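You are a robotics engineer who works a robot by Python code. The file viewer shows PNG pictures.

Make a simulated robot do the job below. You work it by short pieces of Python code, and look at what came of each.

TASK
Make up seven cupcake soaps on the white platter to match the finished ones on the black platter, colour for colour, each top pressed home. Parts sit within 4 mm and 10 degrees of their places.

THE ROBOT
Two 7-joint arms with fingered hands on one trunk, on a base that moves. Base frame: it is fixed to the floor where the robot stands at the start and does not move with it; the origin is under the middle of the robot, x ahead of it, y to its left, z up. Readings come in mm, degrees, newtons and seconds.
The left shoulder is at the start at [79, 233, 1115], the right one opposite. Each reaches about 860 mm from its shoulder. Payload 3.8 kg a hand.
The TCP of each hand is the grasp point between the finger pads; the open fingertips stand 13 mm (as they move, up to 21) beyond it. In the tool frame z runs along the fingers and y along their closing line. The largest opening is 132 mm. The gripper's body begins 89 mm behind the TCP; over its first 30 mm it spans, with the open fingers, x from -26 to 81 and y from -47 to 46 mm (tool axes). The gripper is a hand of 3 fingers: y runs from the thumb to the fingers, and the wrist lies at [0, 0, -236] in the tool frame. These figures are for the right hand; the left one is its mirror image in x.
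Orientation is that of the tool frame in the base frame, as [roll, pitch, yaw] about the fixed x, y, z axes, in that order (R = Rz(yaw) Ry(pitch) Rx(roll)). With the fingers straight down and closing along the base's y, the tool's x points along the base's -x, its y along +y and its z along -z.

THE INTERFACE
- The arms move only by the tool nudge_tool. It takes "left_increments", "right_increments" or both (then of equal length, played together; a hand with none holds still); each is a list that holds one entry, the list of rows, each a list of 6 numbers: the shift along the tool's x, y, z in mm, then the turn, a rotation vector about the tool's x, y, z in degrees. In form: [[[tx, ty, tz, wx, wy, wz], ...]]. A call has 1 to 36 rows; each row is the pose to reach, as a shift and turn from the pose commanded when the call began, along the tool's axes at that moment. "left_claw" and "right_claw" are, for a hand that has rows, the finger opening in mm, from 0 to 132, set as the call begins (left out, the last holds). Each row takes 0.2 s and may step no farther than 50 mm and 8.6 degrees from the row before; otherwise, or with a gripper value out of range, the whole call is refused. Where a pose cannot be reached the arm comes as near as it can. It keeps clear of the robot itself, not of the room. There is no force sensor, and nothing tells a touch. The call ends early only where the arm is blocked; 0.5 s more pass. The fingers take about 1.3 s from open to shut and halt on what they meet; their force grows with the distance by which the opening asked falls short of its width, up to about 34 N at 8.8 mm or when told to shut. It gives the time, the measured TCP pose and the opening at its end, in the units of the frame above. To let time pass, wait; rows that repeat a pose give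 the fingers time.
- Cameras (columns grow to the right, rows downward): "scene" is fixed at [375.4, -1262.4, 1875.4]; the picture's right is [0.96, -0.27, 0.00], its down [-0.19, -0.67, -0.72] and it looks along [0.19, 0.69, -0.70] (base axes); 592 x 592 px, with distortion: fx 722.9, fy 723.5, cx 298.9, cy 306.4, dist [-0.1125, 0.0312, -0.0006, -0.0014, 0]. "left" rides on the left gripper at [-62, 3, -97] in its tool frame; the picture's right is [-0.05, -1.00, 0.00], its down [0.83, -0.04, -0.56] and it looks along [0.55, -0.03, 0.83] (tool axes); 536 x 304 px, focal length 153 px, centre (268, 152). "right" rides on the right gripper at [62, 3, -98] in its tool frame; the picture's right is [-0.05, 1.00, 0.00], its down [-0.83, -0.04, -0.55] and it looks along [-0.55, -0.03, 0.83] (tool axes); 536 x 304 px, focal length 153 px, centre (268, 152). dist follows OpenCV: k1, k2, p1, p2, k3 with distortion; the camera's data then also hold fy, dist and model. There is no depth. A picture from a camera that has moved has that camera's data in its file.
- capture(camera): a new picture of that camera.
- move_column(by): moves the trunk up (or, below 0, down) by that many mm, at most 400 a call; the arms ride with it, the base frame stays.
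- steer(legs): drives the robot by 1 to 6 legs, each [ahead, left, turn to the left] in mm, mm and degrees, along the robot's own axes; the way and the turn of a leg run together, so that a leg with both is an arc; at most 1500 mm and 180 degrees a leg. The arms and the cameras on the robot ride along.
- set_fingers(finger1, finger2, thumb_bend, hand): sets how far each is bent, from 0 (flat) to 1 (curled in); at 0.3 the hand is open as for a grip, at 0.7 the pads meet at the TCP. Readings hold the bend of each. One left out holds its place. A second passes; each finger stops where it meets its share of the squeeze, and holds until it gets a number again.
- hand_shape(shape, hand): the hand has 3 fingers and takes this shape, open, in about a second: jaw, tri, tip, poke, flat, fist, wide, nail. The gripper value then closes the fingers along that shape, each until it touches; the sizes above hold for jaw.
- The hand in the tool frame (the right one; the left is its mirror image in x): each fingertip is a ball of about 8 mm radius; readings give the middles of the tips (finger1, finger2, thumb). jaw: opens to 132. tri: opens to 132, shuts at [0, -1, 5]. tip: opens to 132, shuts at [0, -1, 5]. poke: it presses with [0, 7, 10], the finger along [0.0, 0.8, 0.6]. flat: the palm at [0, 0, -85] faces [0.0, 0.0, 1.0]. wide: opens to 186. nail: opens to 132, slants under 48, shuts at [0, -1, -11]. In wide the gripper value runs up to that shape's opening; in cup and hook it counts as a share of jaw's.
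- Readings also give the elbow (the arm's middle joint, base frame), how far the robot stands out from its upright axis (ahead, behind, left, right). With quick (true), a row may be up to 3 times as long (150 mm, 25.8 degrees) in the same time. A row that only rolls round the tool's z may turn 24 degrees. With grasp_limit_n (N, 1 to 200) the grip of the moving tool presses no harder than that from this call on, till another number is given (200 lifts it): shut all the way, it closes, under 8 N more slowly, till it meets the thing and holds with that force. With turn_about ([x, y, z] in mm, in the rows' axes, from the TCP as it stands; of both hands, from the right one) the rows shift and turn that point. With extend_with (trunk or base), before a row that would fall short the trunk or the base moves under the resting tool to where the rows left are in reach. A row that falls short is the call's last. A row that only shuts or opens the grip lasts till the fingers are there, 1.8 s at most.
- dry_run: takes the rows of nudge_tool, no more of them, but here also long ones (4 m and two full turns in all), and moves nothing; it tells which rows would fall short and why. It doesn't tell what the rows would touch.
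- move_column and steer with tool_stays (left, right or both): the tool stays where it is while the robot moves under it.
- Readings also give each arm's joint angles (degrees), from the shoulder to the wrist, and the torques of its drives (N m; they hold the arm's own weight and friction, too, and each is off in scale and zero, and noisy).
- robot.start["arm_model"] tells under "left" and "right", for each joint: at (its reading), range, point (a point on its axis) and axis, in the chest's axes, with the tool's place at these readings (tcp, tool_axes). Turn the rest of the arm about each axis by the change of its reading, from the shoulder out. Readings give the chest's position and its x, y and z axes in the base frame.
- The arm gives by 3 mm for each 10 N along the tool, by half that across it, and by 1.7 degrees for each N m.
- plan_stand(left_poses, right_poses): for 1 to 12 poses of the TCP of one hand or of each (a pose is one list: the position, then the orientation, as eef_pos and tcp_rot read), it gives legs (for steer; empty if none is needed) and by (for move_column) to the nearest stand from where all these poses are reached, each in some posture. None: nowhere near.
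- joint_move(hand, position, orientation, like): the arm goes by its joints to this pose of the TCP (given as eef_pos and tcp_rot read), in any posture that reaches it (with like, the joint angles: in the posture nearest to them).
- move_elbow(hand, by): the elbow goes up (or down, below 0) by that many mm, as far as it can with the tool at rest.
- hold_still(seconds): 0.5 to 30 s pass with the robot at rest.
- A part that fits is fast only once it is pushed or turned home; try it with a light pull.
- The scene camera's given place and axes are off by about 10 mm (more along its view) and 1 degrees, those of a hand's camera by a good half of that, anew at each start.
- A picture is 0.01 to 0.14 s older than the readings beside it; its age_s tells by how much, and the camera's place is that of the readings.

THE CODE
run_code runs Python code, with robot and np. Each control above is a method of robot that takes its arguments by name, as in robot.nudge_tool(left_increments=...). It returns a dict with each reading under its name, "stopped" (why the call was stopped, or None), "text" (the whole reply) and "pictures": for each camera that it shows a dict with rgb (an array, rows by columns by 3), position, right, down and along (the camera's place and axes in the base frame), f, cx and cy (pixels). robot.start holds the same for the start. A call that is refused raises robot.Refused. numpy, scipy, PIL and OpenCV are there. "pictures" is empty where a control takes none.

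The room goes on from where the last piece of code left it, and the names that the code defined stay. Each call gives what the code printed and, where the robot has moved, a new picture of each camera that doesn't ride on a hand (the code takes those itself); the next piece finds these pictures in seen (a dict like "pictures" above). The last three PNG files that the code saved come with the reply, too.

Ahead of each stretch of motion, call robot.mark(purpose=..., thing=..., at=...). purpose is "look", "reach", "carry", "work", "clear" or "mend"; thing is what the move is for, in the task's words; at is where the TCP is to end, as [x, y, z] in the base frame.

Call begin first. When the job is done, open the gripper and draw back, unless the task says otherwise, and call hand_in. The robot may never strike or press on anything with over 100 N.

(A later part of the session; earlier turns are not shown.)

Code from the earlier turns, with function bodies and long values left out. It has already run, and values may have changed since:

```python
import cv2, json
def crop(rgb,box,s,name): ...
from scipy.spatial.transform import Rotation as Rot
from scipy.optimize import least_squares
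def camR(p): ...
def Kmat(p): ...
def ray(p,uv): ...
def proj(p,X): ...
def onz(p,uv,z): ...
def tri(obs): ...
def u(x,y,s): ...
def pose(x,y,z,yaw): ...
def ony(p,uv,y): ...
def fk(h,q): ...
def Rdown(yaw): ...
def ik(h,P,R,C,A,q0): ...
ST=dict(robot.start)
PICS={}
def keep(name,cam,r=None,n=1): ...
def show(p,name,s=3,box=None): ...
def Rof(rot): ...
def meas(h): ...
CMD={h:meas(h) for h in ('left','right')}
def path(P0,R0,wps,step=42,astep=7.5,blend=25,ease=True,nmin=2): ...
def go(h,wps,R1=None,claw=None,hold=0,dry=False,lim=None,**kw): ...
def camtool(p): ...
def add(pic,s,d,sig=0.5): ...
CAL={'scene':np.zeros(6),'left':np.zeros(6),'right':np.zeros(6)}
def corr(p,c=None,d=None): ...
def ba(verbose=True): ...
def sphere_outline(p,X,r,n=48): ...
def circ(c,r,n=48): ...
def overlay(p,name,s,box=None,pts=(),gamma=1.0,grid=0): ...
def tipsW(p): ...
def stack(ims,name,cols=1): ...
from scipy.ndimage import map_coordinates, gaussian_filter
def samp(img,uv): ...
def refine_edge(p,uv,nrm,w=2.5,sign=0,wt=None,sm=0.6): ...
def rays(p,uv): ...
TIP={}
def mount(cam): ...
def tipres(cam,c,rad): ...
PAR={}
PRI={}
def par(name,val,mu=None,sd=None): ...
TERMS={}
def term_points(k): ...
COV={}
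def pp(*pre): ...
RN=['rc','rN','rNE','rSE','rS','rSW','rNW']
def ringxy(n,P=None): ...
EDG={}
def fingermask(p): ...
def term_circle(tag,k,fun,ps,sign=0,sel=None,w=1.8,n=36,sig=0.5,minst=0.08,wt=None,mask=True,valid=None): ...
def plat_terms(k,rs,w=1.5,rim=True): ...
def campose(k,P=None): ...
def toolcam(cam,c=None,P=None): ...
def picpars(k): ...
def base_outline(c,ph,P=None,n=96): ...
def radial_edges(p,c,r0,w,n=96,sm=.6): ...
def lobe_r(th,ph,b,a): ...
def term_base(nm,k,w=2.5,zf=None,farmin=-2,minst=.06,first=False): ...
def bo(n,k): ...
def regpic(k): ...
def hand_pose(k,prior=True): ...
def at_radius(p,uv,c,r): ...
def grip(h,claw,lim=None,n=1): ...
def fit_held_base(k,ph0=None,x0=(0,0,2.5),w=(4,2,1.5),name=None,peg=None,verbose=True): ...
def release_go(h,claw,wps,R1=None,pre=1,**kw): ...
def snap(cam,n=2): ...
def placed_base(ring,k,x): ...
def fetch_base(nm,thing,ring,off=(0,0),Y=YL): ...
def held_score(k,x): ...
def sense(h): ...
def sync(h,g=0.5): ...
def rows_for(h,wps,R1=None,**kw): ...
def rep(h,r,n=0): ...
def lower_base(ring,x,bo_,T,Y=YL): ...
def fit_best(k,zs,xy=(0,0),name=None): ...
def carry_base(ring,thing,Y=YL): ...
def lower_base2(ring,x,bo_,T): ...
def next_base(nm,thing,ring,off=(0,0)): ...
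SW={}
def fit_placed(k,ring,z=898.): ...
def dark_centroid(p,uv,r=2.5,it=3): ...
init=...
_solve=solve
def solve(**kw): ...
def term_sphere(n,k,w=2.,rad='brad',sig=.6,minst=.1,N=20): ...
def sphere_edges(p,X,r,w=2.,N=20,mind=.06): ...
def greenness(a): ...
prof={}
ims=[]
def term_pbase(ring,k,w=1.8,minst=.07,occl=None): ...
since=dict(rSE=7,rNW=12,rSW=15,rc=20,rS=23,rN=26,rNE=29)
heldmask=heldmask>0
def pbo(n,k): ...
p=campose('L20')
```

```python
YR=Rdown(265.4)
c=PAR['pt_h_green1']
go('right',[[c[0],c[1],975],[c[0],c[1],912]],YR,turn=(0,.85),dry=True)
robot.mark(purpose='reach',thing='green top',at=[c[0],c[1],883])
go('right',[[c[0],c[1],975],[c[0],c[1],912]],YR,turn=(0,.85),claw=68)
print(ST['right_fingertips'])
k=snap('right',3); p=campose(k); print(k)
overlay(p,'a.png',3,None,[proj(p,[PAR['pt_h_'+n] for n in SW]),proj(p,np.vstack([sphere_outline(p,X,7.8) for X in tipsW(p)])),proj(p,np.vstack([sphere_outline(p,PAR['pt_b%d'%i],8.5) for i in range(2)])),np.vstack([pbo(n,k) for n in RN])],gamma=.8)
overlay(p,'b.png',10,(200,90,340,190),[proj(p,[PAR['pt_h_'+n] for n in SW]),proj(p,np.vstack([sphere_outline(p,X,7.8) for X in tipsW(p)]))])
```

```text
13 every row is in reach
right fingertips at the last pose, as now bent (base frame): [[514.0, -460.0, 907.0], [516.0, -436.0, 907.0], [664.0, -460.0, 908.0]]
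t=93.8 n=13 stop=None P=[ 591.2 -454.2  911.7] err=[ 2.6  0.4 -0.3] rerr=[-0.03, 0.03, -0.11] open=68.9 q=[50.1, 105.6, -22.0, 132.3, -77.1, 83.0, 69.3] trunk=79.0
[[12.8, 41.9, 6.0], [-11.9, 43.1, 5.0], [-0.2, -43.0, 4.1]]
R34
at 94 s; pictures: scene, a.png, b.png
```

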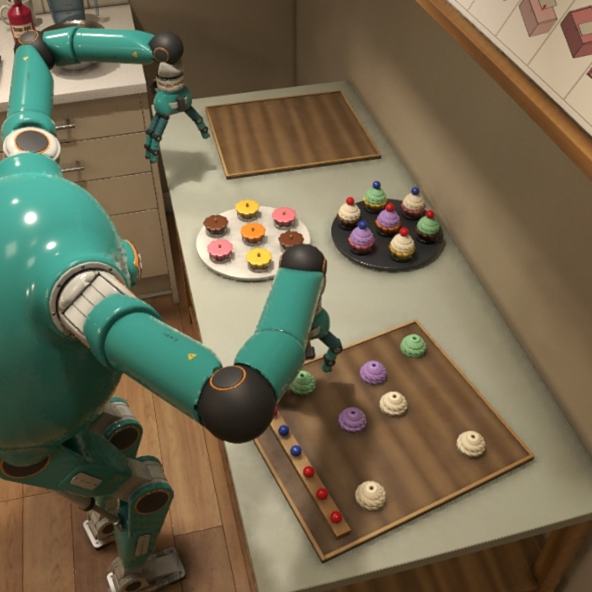

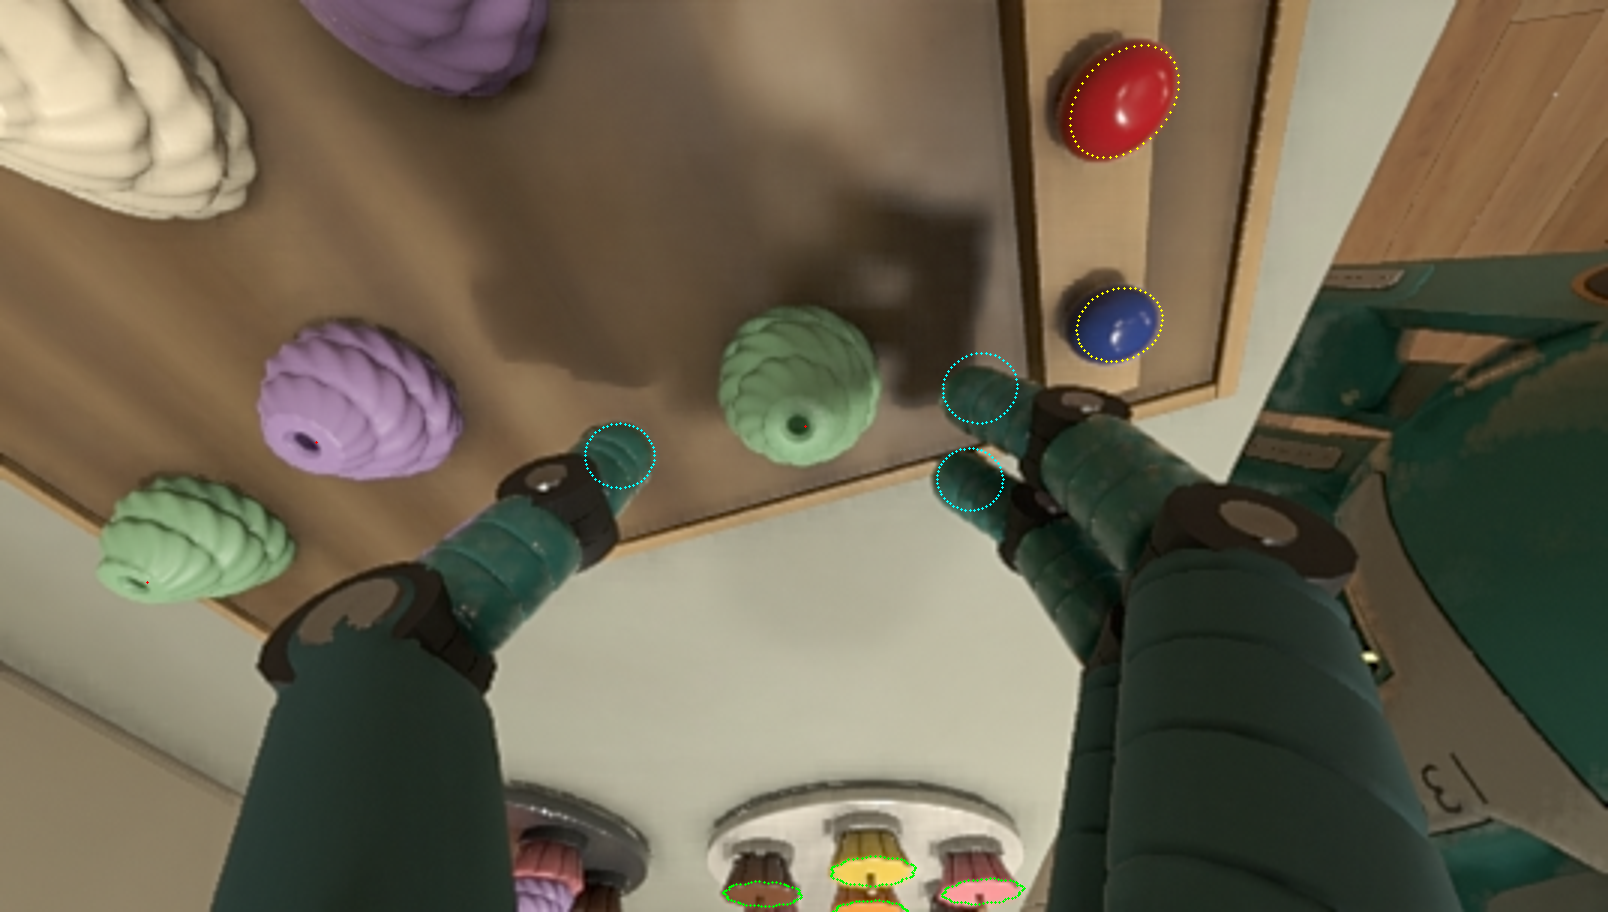

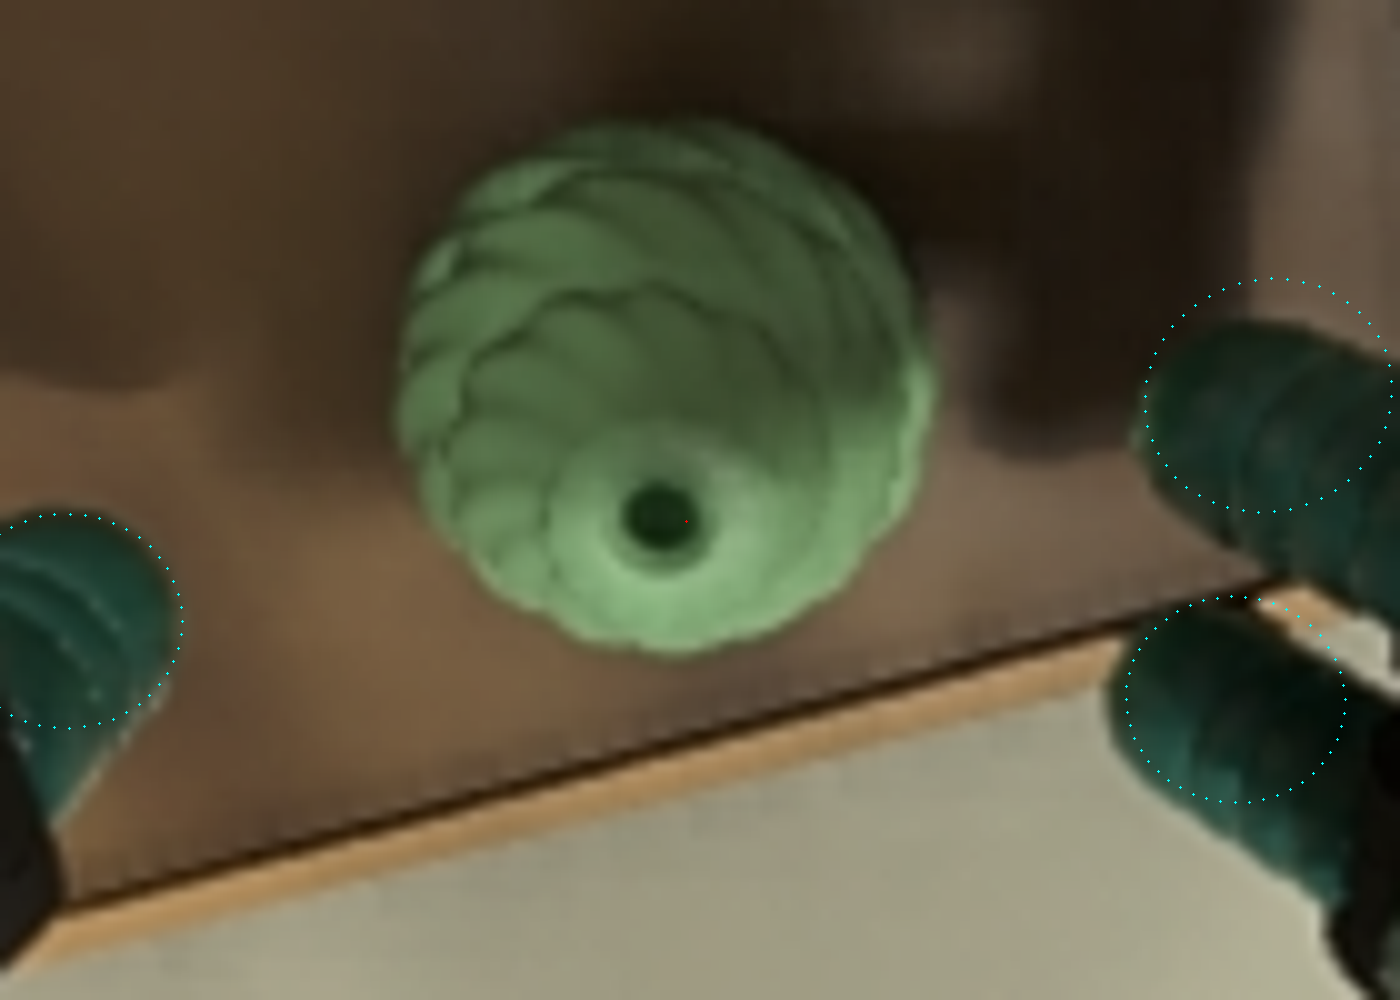

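```python
def hole_uv(p,uv,r=6.,it=4):
    g=p['rgb'].sum(2); uv=np.array(uv,float); yy,xx=np.mgrid[:g.shape[0],:g.shape[1]]
    for _ in range(it):
        m=(xx-uv[0])**2+(yy-uv[1])**2<=r*r; v=g[m]; lo=np.percentile(v,5); hi=np.percentile(v,75); w=np.clip((lo+.55*(hi-lo)-v)/(.35*(hi-lo)),0,1); uv=np.array([w@xx[m],w@yy[m]])/w.sum()
    return uv
p=PICS['R34']
add('R34',1,{'h_green1':hole_uv(p,np.array(u(660,516,10))+[200,90]),'h_purple1':hole_uv(p,u(307,441,3),5)},.25)
add('R34',1,{'h_green2':hole_uv(p,u(135,583,3),3.5)},.6)
term_points('R34')
for i,pts in {0:[(1250,322),(1195,335),(1155,375),(1135,430),(1160,490)],1:[(1180,610),(1130,637),(1105,690),(1125,755)],2:[(70,507),(130,530),(168,585),(178,650),(20,513)]}.items():
    TIP[('R34',i)]=np.array([np.array(u(x,y,10))+[200,90] for x,y in pts])
solve(it=3)
for it in range(2):
    for n in ('b0','b1'): term_sphere(n,'R34',2.5,N=30)
    plat_terms('R34',[])
    for n in ('rS','rSW'): term_pbase(n,'R34')
    solve(it=3)
pp('cal','z','pt_h_green1','tiprad','brad'); print(PAR['d_R34']-PRI['d_R34'][0],PAR['d_R33']-PRI['d_R33'][0])
print({k:round(float(np.sqrt(np.mean(f(PAR)**2))),2) for k,(ps,f) in TERMS.items() if 'R34' in k or 'tips' in k})
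p=campose('R34')
overlay(p,'a.png',6,(190,0,410,190),[proj(p,[PAR['pt_h_'+n] for n in SW]),proj(p,np.vstack([sphere_outline(p,X,7.8) for X in tipsW(p)])),proj(p,np.vstack([sphere_outline(p,PAR['pt_b%d'%i],8.5) for i in range(2)])),proj(p,circ(np.r_[PAR['pt_h_green1'][:2],876],24))],gamma=.8)
print(hand_pose('R34',False)[0])
```

```text
cal_scene [-8.97, -2.37, 9.85, 0.07, 0.44, 0.39] +- [1.47, 1.71, 1.75, 0.07, 0.06, 0.06]
cal_left [2.26, 0.55, 0.36, 0.23, 0.27, 0.2] +- [0.24, 0.34, 0.54, 0.05, 0.04, 0.04]
cal_right [1.6, -1.11, 7.89, -0.61, -0.0, 0.38] +- [0.3, 0.36, 0.59, 0.08, 0.06, 0.05]
tiprad [7.88] +- [0.24]
zring [877.84] +- [1.0]
zberry [891.06] +- [0.61]
zk [938.72] +- [0.62]
zrim [867.8] +- [0.9]
zpeg [902.72] +- [0.7]
zbtop [899.18] +- [0.57]
brad [8.57] +- [0.08]
pt_h_green1 [589.4, -454.98, 897.32] +- [0.35, 0.4, 0.64]
zhole [897.32] +- [0.64]
[ 0.6  0.   0.1 -0.  -0.1  0.1] [-0.1  0.4 -0.1  0.1 -0.  -0. ]
{'tips_left': 0.68, 'tips_right': 1.06, 'pts_R34': 0.39, 'sphb0_R34': 0.41, 'sphb1_R34': 0.41, 'rim_R34': 1.11, 'B_rS_R34': 0.44, 'B_rSW_R34': 0.5}
[ 590.5 -454.   911.6]
at 94 s; pictures: a.png
```

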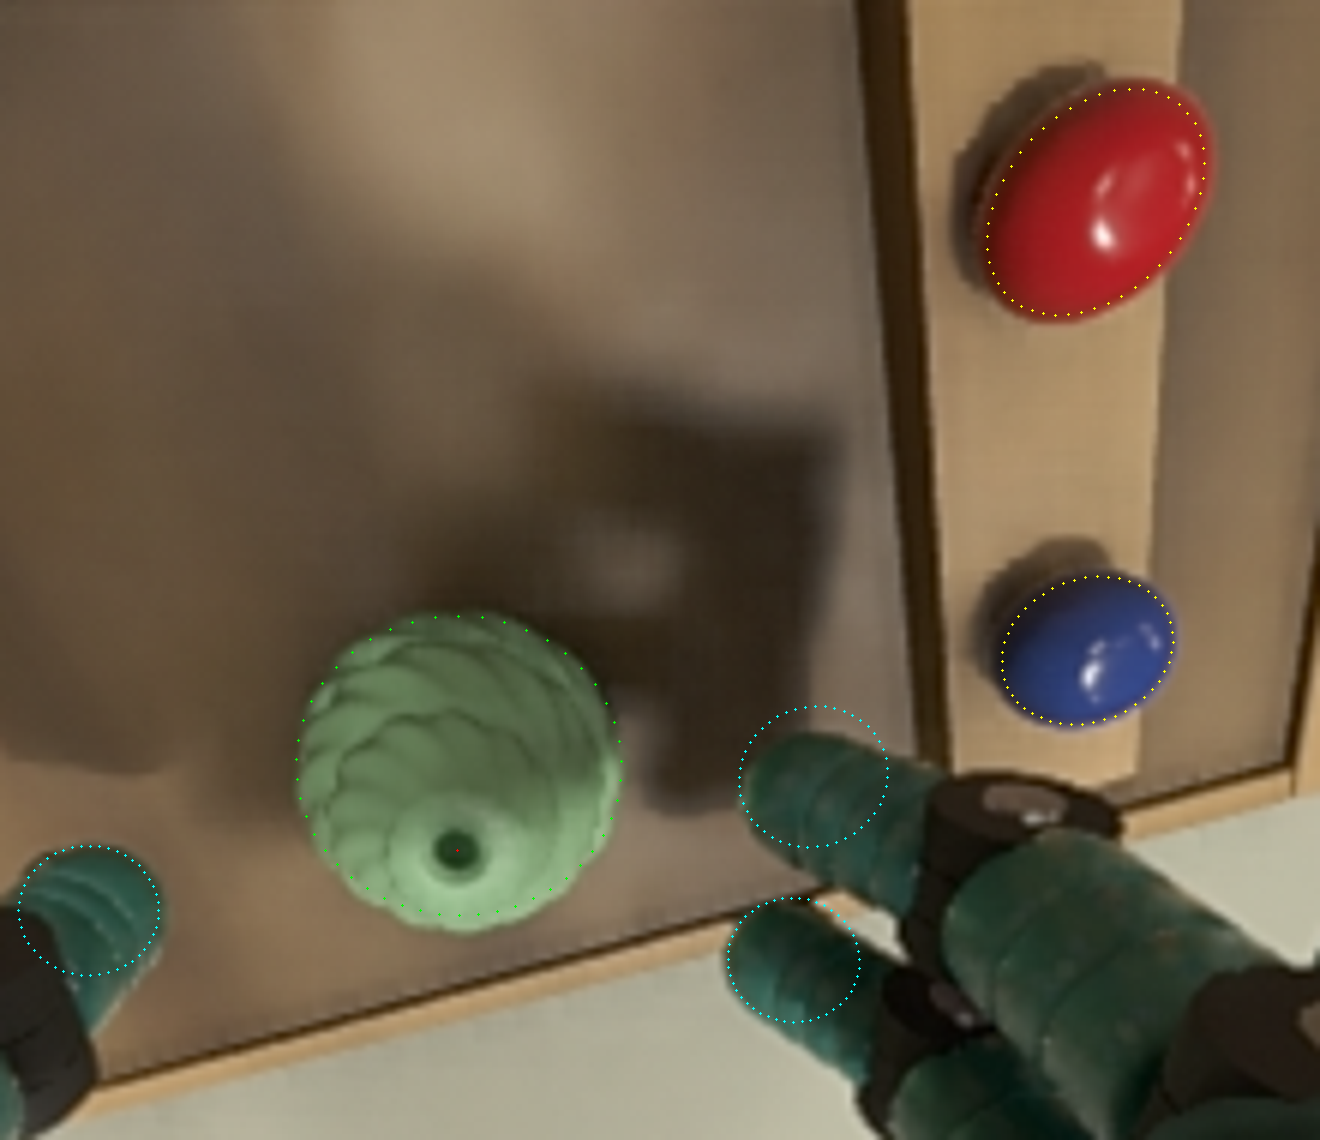

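```python
sync('right',0.4)
ZS=883.2
c=np.r_[PAR['pt_h_green1'][:2],ZS]-YR@np.array([0,1.0,0])
P0=CMD['right'][0]
go('right',[np.r_[c[:2],P0[2]-12],c],nmin=4,blend=5)
ka=snap('right')
grip('right',0,9)
kb=snap('right')
robot.mark(purpose='carry',thing='green top',at=[*PAR['B_rN'][:2],914])
go('right',[CMD['right'][0]+[0,0,25]],nmin=3)
kc=snap('right')
print(ka,kb,kc,ST['right_fingertips'])
stack([overlay(campose(k),None,7,(205,100,335,195),[hole_uv(PICS[ka],proj(campose(ka),PAR['pt_h_green1'])[0],8)],gamma=.7) for k in (ka,kb,kc)],'a.png',2)
for k in (ka,kb,kc): print(hole_uv(PICS[k],proj(campose(ka),PAR['pt_h_green1'])[0],8))
print(proj(campose(ka),PAR['pt_h_green1']))
```

```text
t=94.9 n=4 stop=None P=[ 588.  -454.7  882.6] err=[-2.4  0.4 -0.6] rerr=[0.01, 0.09, 0.04] open=68.9 q=[47.3, 103.8, -24.2, 133.1, -81.8, 80.2, 70.3] trunk=79.0
t=96.8 n=0 stop=None P=[ 588.  -454.8  882.7] err=[-1.1  0.1 -0.1] rerr=[-0.01, -0.03, 0.02] open=39.5 q=[47.3, 103.9, -24.2, 133.1, -81.8, 80.2, 70.2] trunk=79.0
[[11.7, 27.9, 5.1], [-12.0, 28.1, 5.8], [0.2, -28.1, 3.8]] [0.58, 0.58, 0.58]
t=97.8 n=3 stop=None P=[ 589.3 -455.1  909.2] err=[ 0.1 -0.3  1.3] rerr=[-0.01, -0.17, 0.0] open=39.7 q=[49.3, 106.0, -21.9, 132.5, -77.3, 82.2, 69.2] trunk=79.0
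R35 R36 R37 [[11.7, 27.9, 5.1], [-12.0, 28.1, 5.8], [0.2, -28.1, 3.8]]
[264.1 165.6]
[267.  165.4]
[266.3 165.4]
[[261.3 165.7]]
at 98 s; pictures: scene, a.png
```

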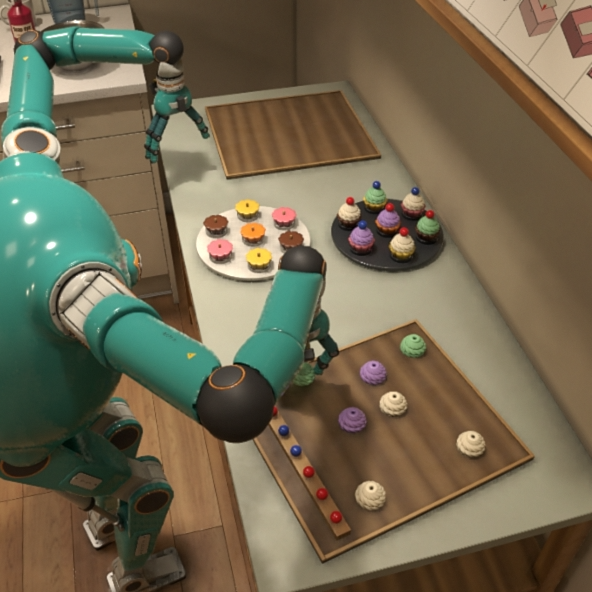

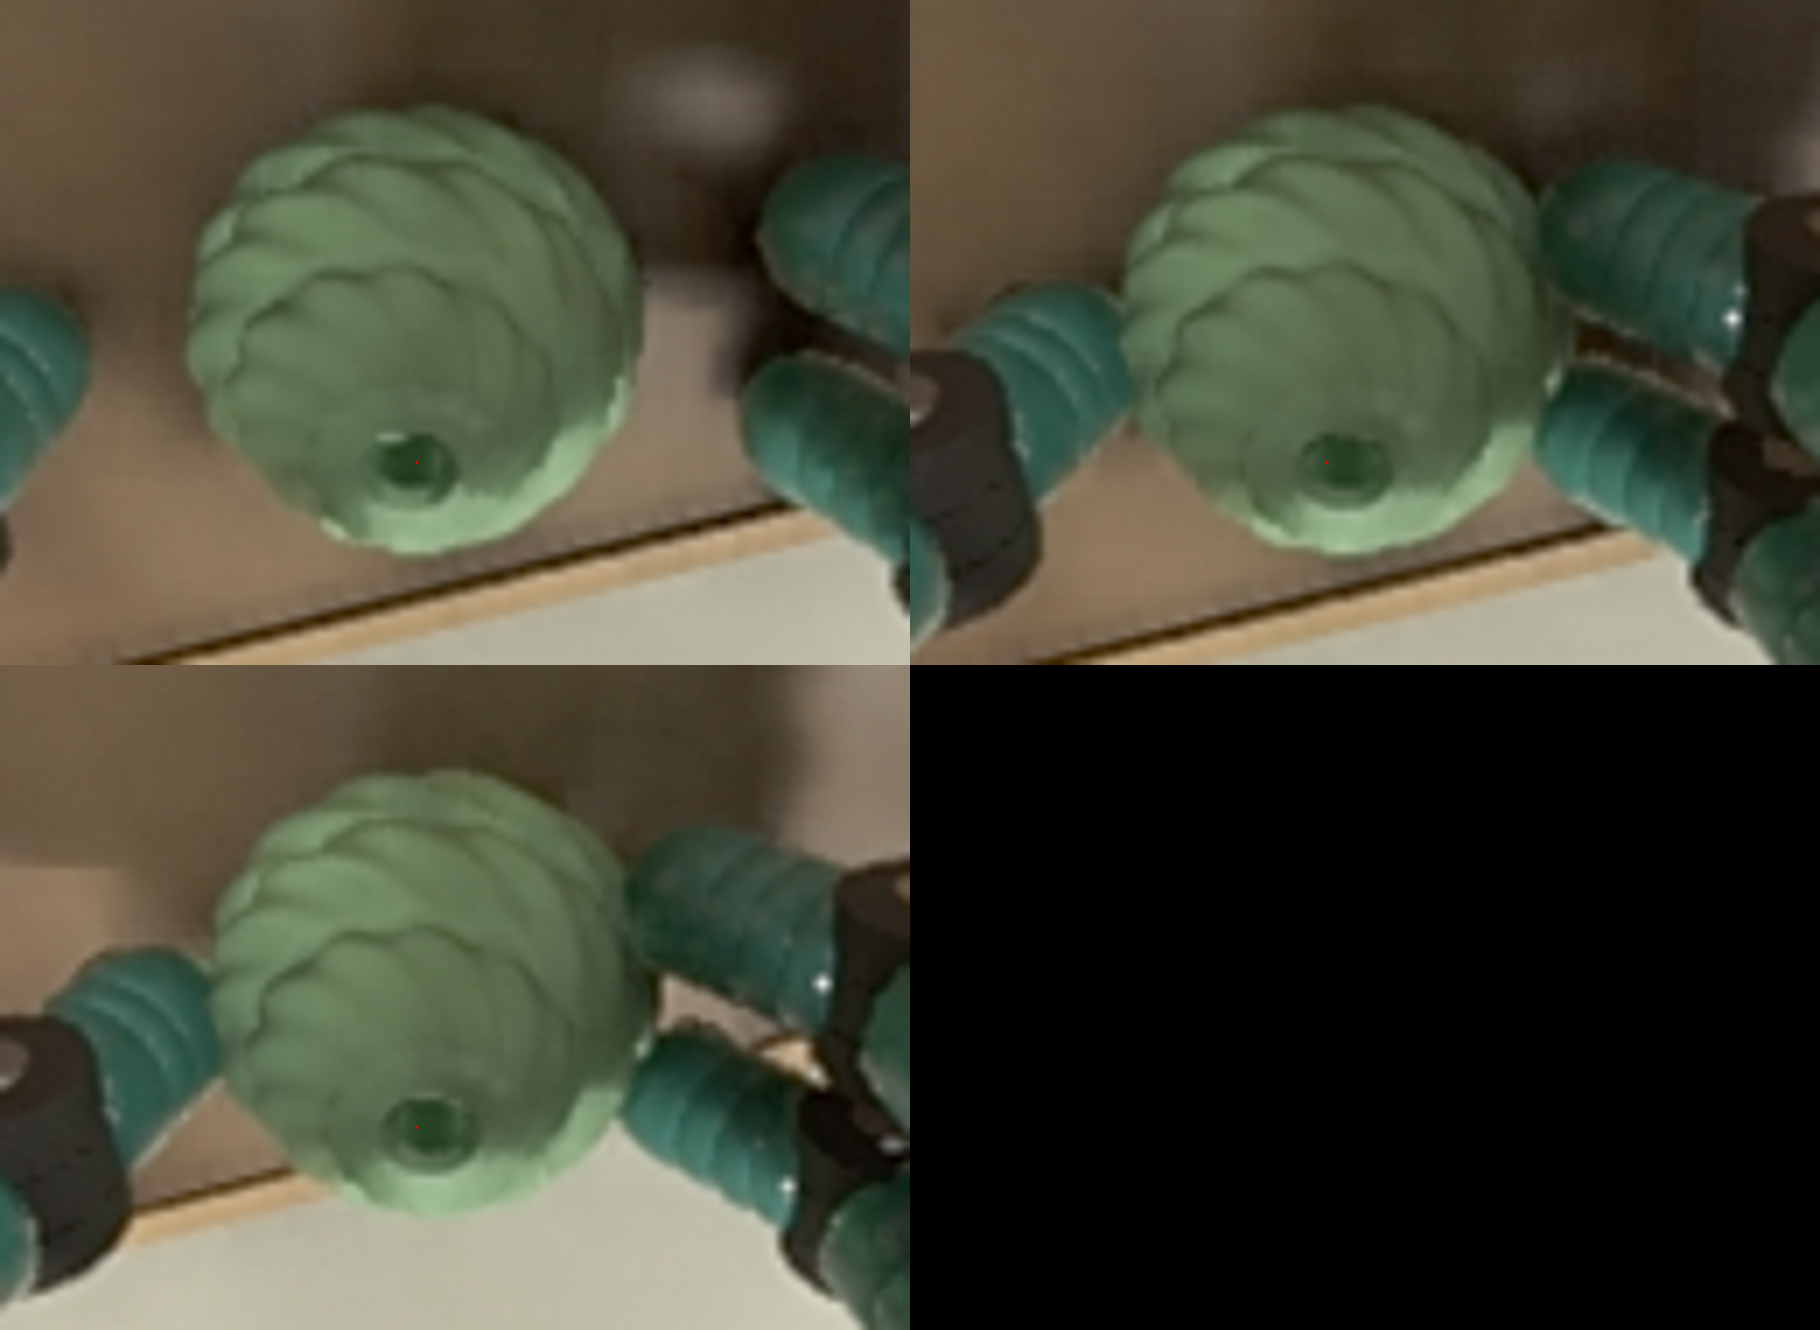

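```python
add('R35',1,{'h_green1':hole_uv(PICS['R35'],(264,165.6),8)},.25); term_points('R35')
for it in range(2):
    for k in ('R35','R36','R37'):
        for n in ('b0','b1'): term_sphere(n,k,3,N=30)
        plat_terms(k,[])
        pts={}
        for n in ('purple1','green2'):
            uv=proj(campose(k),PAR['pt_h_'+n])[0]
            if 10<uv[0]<526 and 10<uv[1]<294 and n=='purple1': pts['h_'+n]=hole_uv(PICS[k],uv,5)
        add(k,1,pts,.4); term_points(k)
    solve(it=3)
pp('cal','pt_h_green1','zhole','brad')
for k in PICS:
    if 'd_'+k in PAR and 'd_'+k in COV and k[0]=='R':
        p=PICS[k]; Pa=hand_pose(k)[0]; print(k,'read',p['tcp'],'cam',2*Pa-p['tcp'],'fit',hand_pose(k,False)[0],np.round((PAR['d_'+k]-PRI['d_'+k][0]),2).tolist())
print([ (k,np.round((PAR['d_'+k]-PRI['d_'+k][0])[:3],1).tolist()) for k in PICS if k[0]=='L' and 'd_'+k in COV])
print({k:round(float(np.sqrt(np.mean(f(PAR)**2))),2) for k,(ps,f) in TERMS.items() if k[-3:] in('R34','R35','R36','R37')})
ims=[]
for k in ('R35','R37'):
    p=campose(k); ims.append(overlay(p,None,3,None,[proj(p,[PAR['pt_h_'+n] for n in SW]),proj(p,np.vstack([sphere_outline(p,PAR['pt_b%d'%i],8.8) for i in range(2)])),np.vstack([pbo(n,k) for n in RN])],gamma=.8))
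stack(ims,'a.png')
```

```text
cal_scene [-9.98, -2.02, 9.93, 0.07, 0.41, 0.36] +- [1.42, 1.67, 1.69, 0.07, 0.06, 0.05]
cal_left [2.22, 0.61, 0.52, 0.23, 0.28, 0.18] +- [0.24, 0.33, 0.53, 0.05, 0.04, 0.04]
cal_right [1.47, -1.12, 7.58, -0.58, 0.05, 0.32] +- [0.29, 0.35, 0.55, 0.07, 0.05, 0.05]
brad [8.72] +- [0.05]
pt_h_green1 [588.68, -455.1, 897.34] +- [0.29, 0.34, 0.61]
zhole [897.35] +- [0.61]
R0 read [ 262.6 -351.8 1157.6] cam [ 263.  -352.4 1157.8] fit [ 262.8 -352.2 1157.7] [-0.06, -0.01, 0.04, -0.01, 0.01, -0.01]
R1 read [ 216.7 -234.4 1158.5] cam [ 216.7 -233.7 1158.3] fit [ 216.8 -234.1 1158.2] [0.06, 0.01, 0.24, -0.03, 0.02, -0.03]
R33 read [ 505.5 -490.2 1155.6] cam [ 505.3 -490.6 1158.3] fit [ 505.7 -490.3 1157.2] [-0.05, 0.33, -0.03, 0.05, -0.02, -0.01]
R34 read [ 590.7 -454.8  911.9] cam [ 591.7 -453.6  911.4] fit [ 589.9 -453.8  911.4] [1.17, 0.03, 0.36, -0.02, -0.09, 0.05]
R35 read [ 587.8 -454.8  882.3] cam [ 588.1 -454.5  882.8] fit [ 588.5 -455.   882.8] [-0.53, -0.04, -0.34, -0.01, 0.0, -0.02]
R36 read [ 587.9 -454.9  882.5] cam [ 588.2 -454.6  883. ] fit [ 588.5 -455.1  883. ] [-0.42, -0.09, -0.36, 0.0, 0.03, -0.01]
R37 read [ 589.2 -455.7  909.5] cam [ 589.4 -454.5  908.9] fit [ 589.3 -454.9  908.9] [0.09, 0.05, 0.36, 0.01, 0.03, -0.01]
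[('L0', [-0.3, 0.1, -0.0]), ('L1', [0.1, 0.0, -0.1]), ('L2', [-0.3, -0.5, 0.4]), ('L3', [-0.1, 0.1, 0.4]), ('L4', [-0.1, -0.5, -0.2]), ('L5', [0.2, -0.3, -0.0]), ('L7', [0.1, 0.2, -0.3]), ('L9', [-0.5, 0.0, -0.1]), ('L12', [-0.5, 0.0, 0.2]), ('L15', [0.2, -0.1, 0.3]), ('L20', [-0.1, -0.6, -0.3]), ('L23', [0.0, 0.1, 0.0]), ('L26', [0.5, 0.7, 0.2]), ('L29', [0.2, 0.2, 0.0]), ('L31', [-0.2, 0.3, -0.2]), ('L32', [-0.1, 0.4, -0.2])]
{'pts_R34': 0.68, 'sphb0_R34': 0.44, 'sphb1_R34': 0.4, 'rim_R34': 1.11, 'B_rS_R34': 0.44, 'B_rSW_R34': 0.5, 'pts_R35': 0.99, 'sphb0_R35': 0.73, 'sphb1_R35': 0.38, 'rim_R35': 0.31, 'sphb0_R36': 0.88, 'sphb1_R36': 0.42, 'rim_R36': 0.26, 'pts_R36': 0.44, 'sphb0_R37': 0.49, 'sphb1_R37': 0.39, 'rim_R37': 0.48, 'pts_R37': 0.33}
at 98 s; pictures: a.png
```

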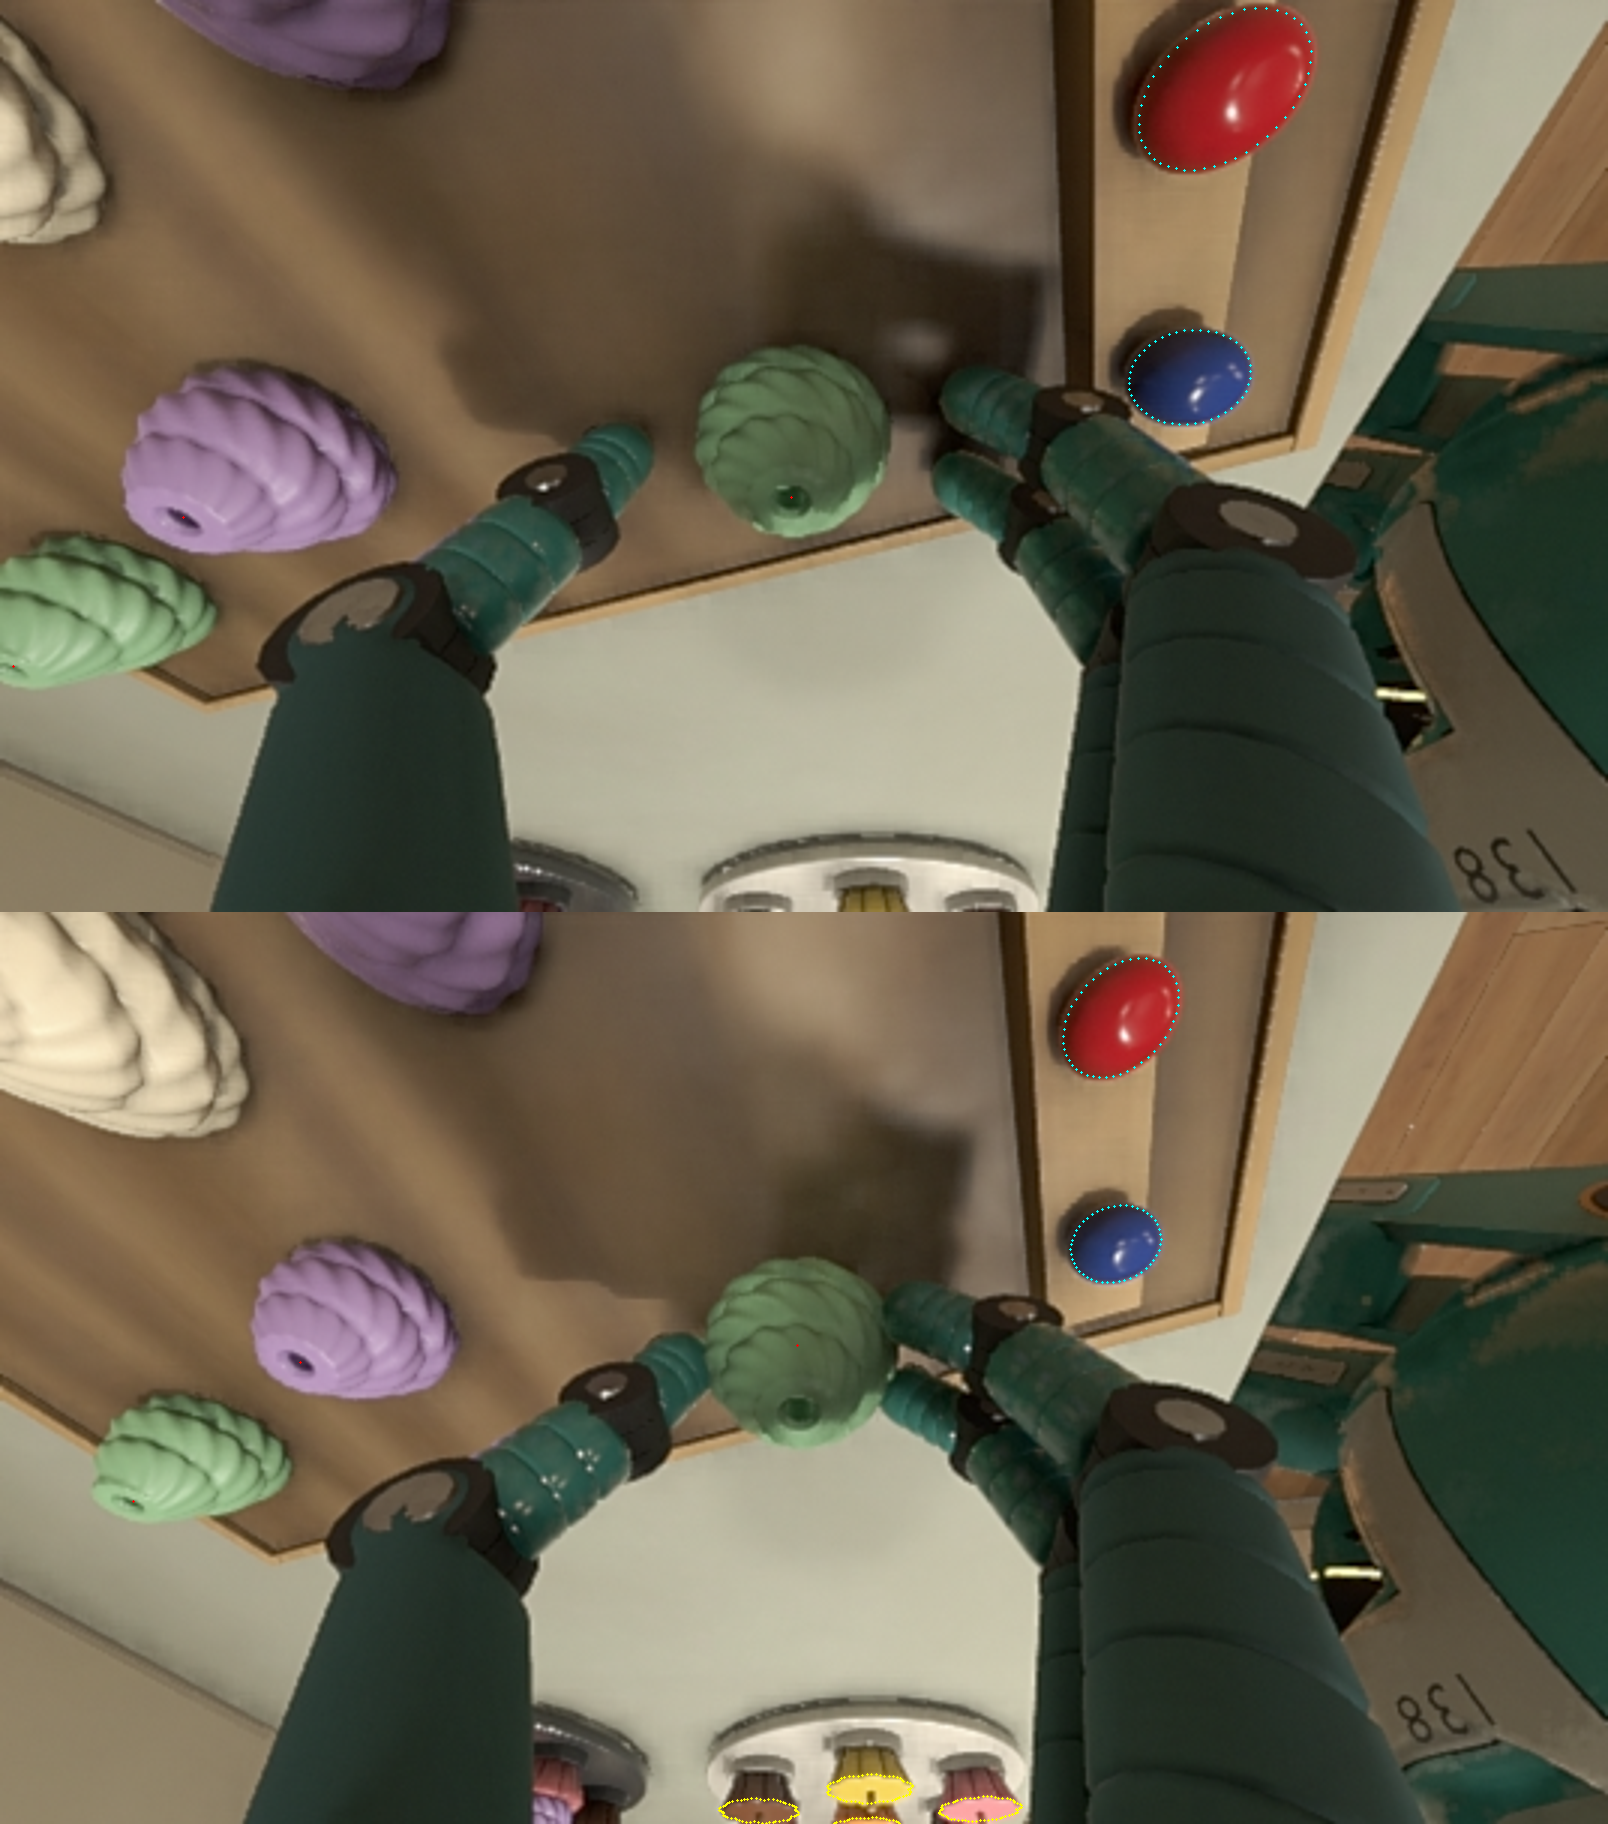

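```python
for k in PICS:
    if 'd_'+k in PRI: PRI['d_'+k]=(PRI['d_'+k][0],np.array([.48,.48,.48,.07,.07,.07]))
_regpic=regpic
def regpic(k):
    _regpic(k)
    if 'd_'+k in PRI: PRI['d_'+k]=(PRI['d_'+k][0],np.array([.5,.5,.5,.07,.07,.07]))
solve(it=3)
HH=29.1
PH=np.array([0,2,6,10,12,14,16,18,20,22,24,26,28,30,30.2,30.2]); PR=np.array([22,23,23.6,23.6,23.2,22.4,21.3,20.1,19,17.5,15.8,14,12,9.5,8,0.])
def swirl_surface():
    s=np.r_[0,np.cumsum(np.hypot(np.diff(PH),np.diff(PR)))]; pts=[];nr=[]
    for si in np.arange(1,s[-1]-.3,.8):
        h=np.interp(si,s,PH); r=np.interp(si,s,PR); dh=np.interp(si+.5,s,PH)-np.interp(si-.5,s,PH); dr=np.interp(si+.5,s,PR)-np.interp(si-.5,s,PR)
        t=np.linspace(0,2*np.pi,max(6,int(2*np.pi*r/.8)),endpoint=False)
        pts.append(np.stack([r*np.cos(t),r*np.sin(t),h+0*t],1)); nr.append(np.stack([dh*np.cos(t),dh*np.sin(t),-dr+0*t],1))
    n=np.vstack(nr); return np.vstack(pts),n/np.linalg.norm(n,axis=1)[:,None]
SP,SN=swirl_surface()
def hp(p,s0,s1):
    g=np.log(p['rgb'].mean(2)+10); return gaussian_filter(g,s0)-gaussian_filter(g,s1)
def rest_pose(k,uv0,zh=None):
    """upright swirl seen in picture k -> pose (rotation, bottom centre) in the tool frame"""
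    p=campose(k); uv=hole_uv(p,uv0,8); X=onz(p,uv,PAR['zhole'][0] if zh is None else zh); T,R=hand_pose(k,False)
    return R.T,R.T@(X-[0,0,HH]-T),uv,X
def track(kref,pose,k,x0=None,cam='right'):
    tc=toolcam(cam); Q,b=pose[:2]; X=SP@Q.T+b; v=tc['position']-X; v/=np.linalg.norm(v,axis=1)[:,None]
    vis=np.sum((SN@Q.T)*v,1)>.33; X=X[vis]; c=b+Q[:,2]*15; uv=proj(tc,X)
    def mv(x,X): return (X-c)@Rot.from_rotvec(x[3:],degrees=True).as_matrix().T+c+x[:3]
    def S(g,uv): return map_coordinates(g,[uv[:,1],uv[:,0]],order=1,mode='nearest')
    x=np.zeros(6) if x0 is None else np.array(x0,float)
    A=hp(PICS[kref],1.,3.);B=hp(PICS[k],1.,3.); a=S(A,uv); best=None
    for dx in np.arange(-4,4.1,1):
        for dy in np.arange(-4,4.1,1):
            for w in (-6,0,6):
                xx=x+[dx,dy,0,0,0,w]; bb=S(B,proj(tc,mv(xx,X[::3]))); sc_=np.corrcoef(a[::3],bb)[0,1]
                if best is None or sc_>best[0]: best=(sc_,xx)
    x=best[1]
    for s0,s1 in ((1.,3.),(.6,1.8)):
        A=hp(PICS[kref],s0,s1);B=hp(PICS[k],s0,s1); a=S(A,uv); sa=a.std(); a=a/sa
        def f(x):
            bb=S(B,proj(tc,mv(x,X))); return np.r_[(bb/bb.std()-a)/.8,x[3:5]/4]
        x=least_squares(f,x,loss='cauchy',diff_step=None,x_scale=[1,1,1,3,3,3],jac=lambda x:np.stack([(f(x+e*.05)-f(x-e*.05))/.1 for e in np.eye(6)],1)).x
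    cc=np.corrcoef(a,S(B,proj(tc,mv(x,X))))[0,1]
    Qn=Rot.from_rotvec(x[3:],degrees=True).as_matrix()@Q; return Qn,mv(x,b[None])[0],x,cc
pose0=rest_pose('R35',(264,165.6)); print(pose0[1:])
for k in ('R36','R37'):
    Qn,bn,xx,cc=track('R35',pose0,k); print(k,bn,np.round(xx,2).tolist(),round(cc,2),proj(toolcam('right'),bn+Qn[:,2]*HH),hole_uv(PICS[k],(266,165.5),8))
ZT=PAR['zbtop'][0]
def aim(ring,b,Y): return PAR['B_'+ring][:2]-(Y@b)[:2]
tgt=aim('rN',bn,CMD['right'][1]); P0=CMD['right'][0]; zh=ZT+10+7+bn[2]
go('right',[P0+[0,5,30],np.r_[tgt,zh+14],np.r_[tgt,zh]],YR,blend=25)
kd=snap('right',3); p=campose(kd); Qn,bn,xx,cc=track('R35',pose0,kd,xx); print(kd,bn,np.round(xx,2).tolist(),round(cc,2))
overlay(p,'a.png',4,(60,0,480,230),[np.vstack([pbo(n,kd) for n in RN])],gamma=.8)
```

```text
(array([ 0.2,  0. , 14.5]), array([264.1, 165.6]), array([ 588.4, -455.2,  897.5]))
R36 [ 0.   1.5 14.5] [-0.1, 1.84, 0.02, 1.47, -0.5, 0.93] 0.79 [[267.6 165.4]] [267.  165.4]
R37 [-0.1  1.2 14.7] [-0.15, 1.59, 0.22, 1.42, -0.87, 0.97] 0.76 [[267.2 165.2]] [266.3 165.4]
t=101.1 n=14 stop=None P=[600.7  51.1 930.7] err=[-1.3 -0.9 -0.1] rerr=[-0.07, 0.09, 0.02] open=39.3 q=[118.8, 11.5, -67.4, 60.4, -91.1, 97.0, 93.8] trunk=79.0
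R38 [-2.3  1.7 20.9] [-2.57, 1.54, 6.41, -0.61, 0.28, 2.07] 0.36
at 101 s; pictures: scene, a.png
```

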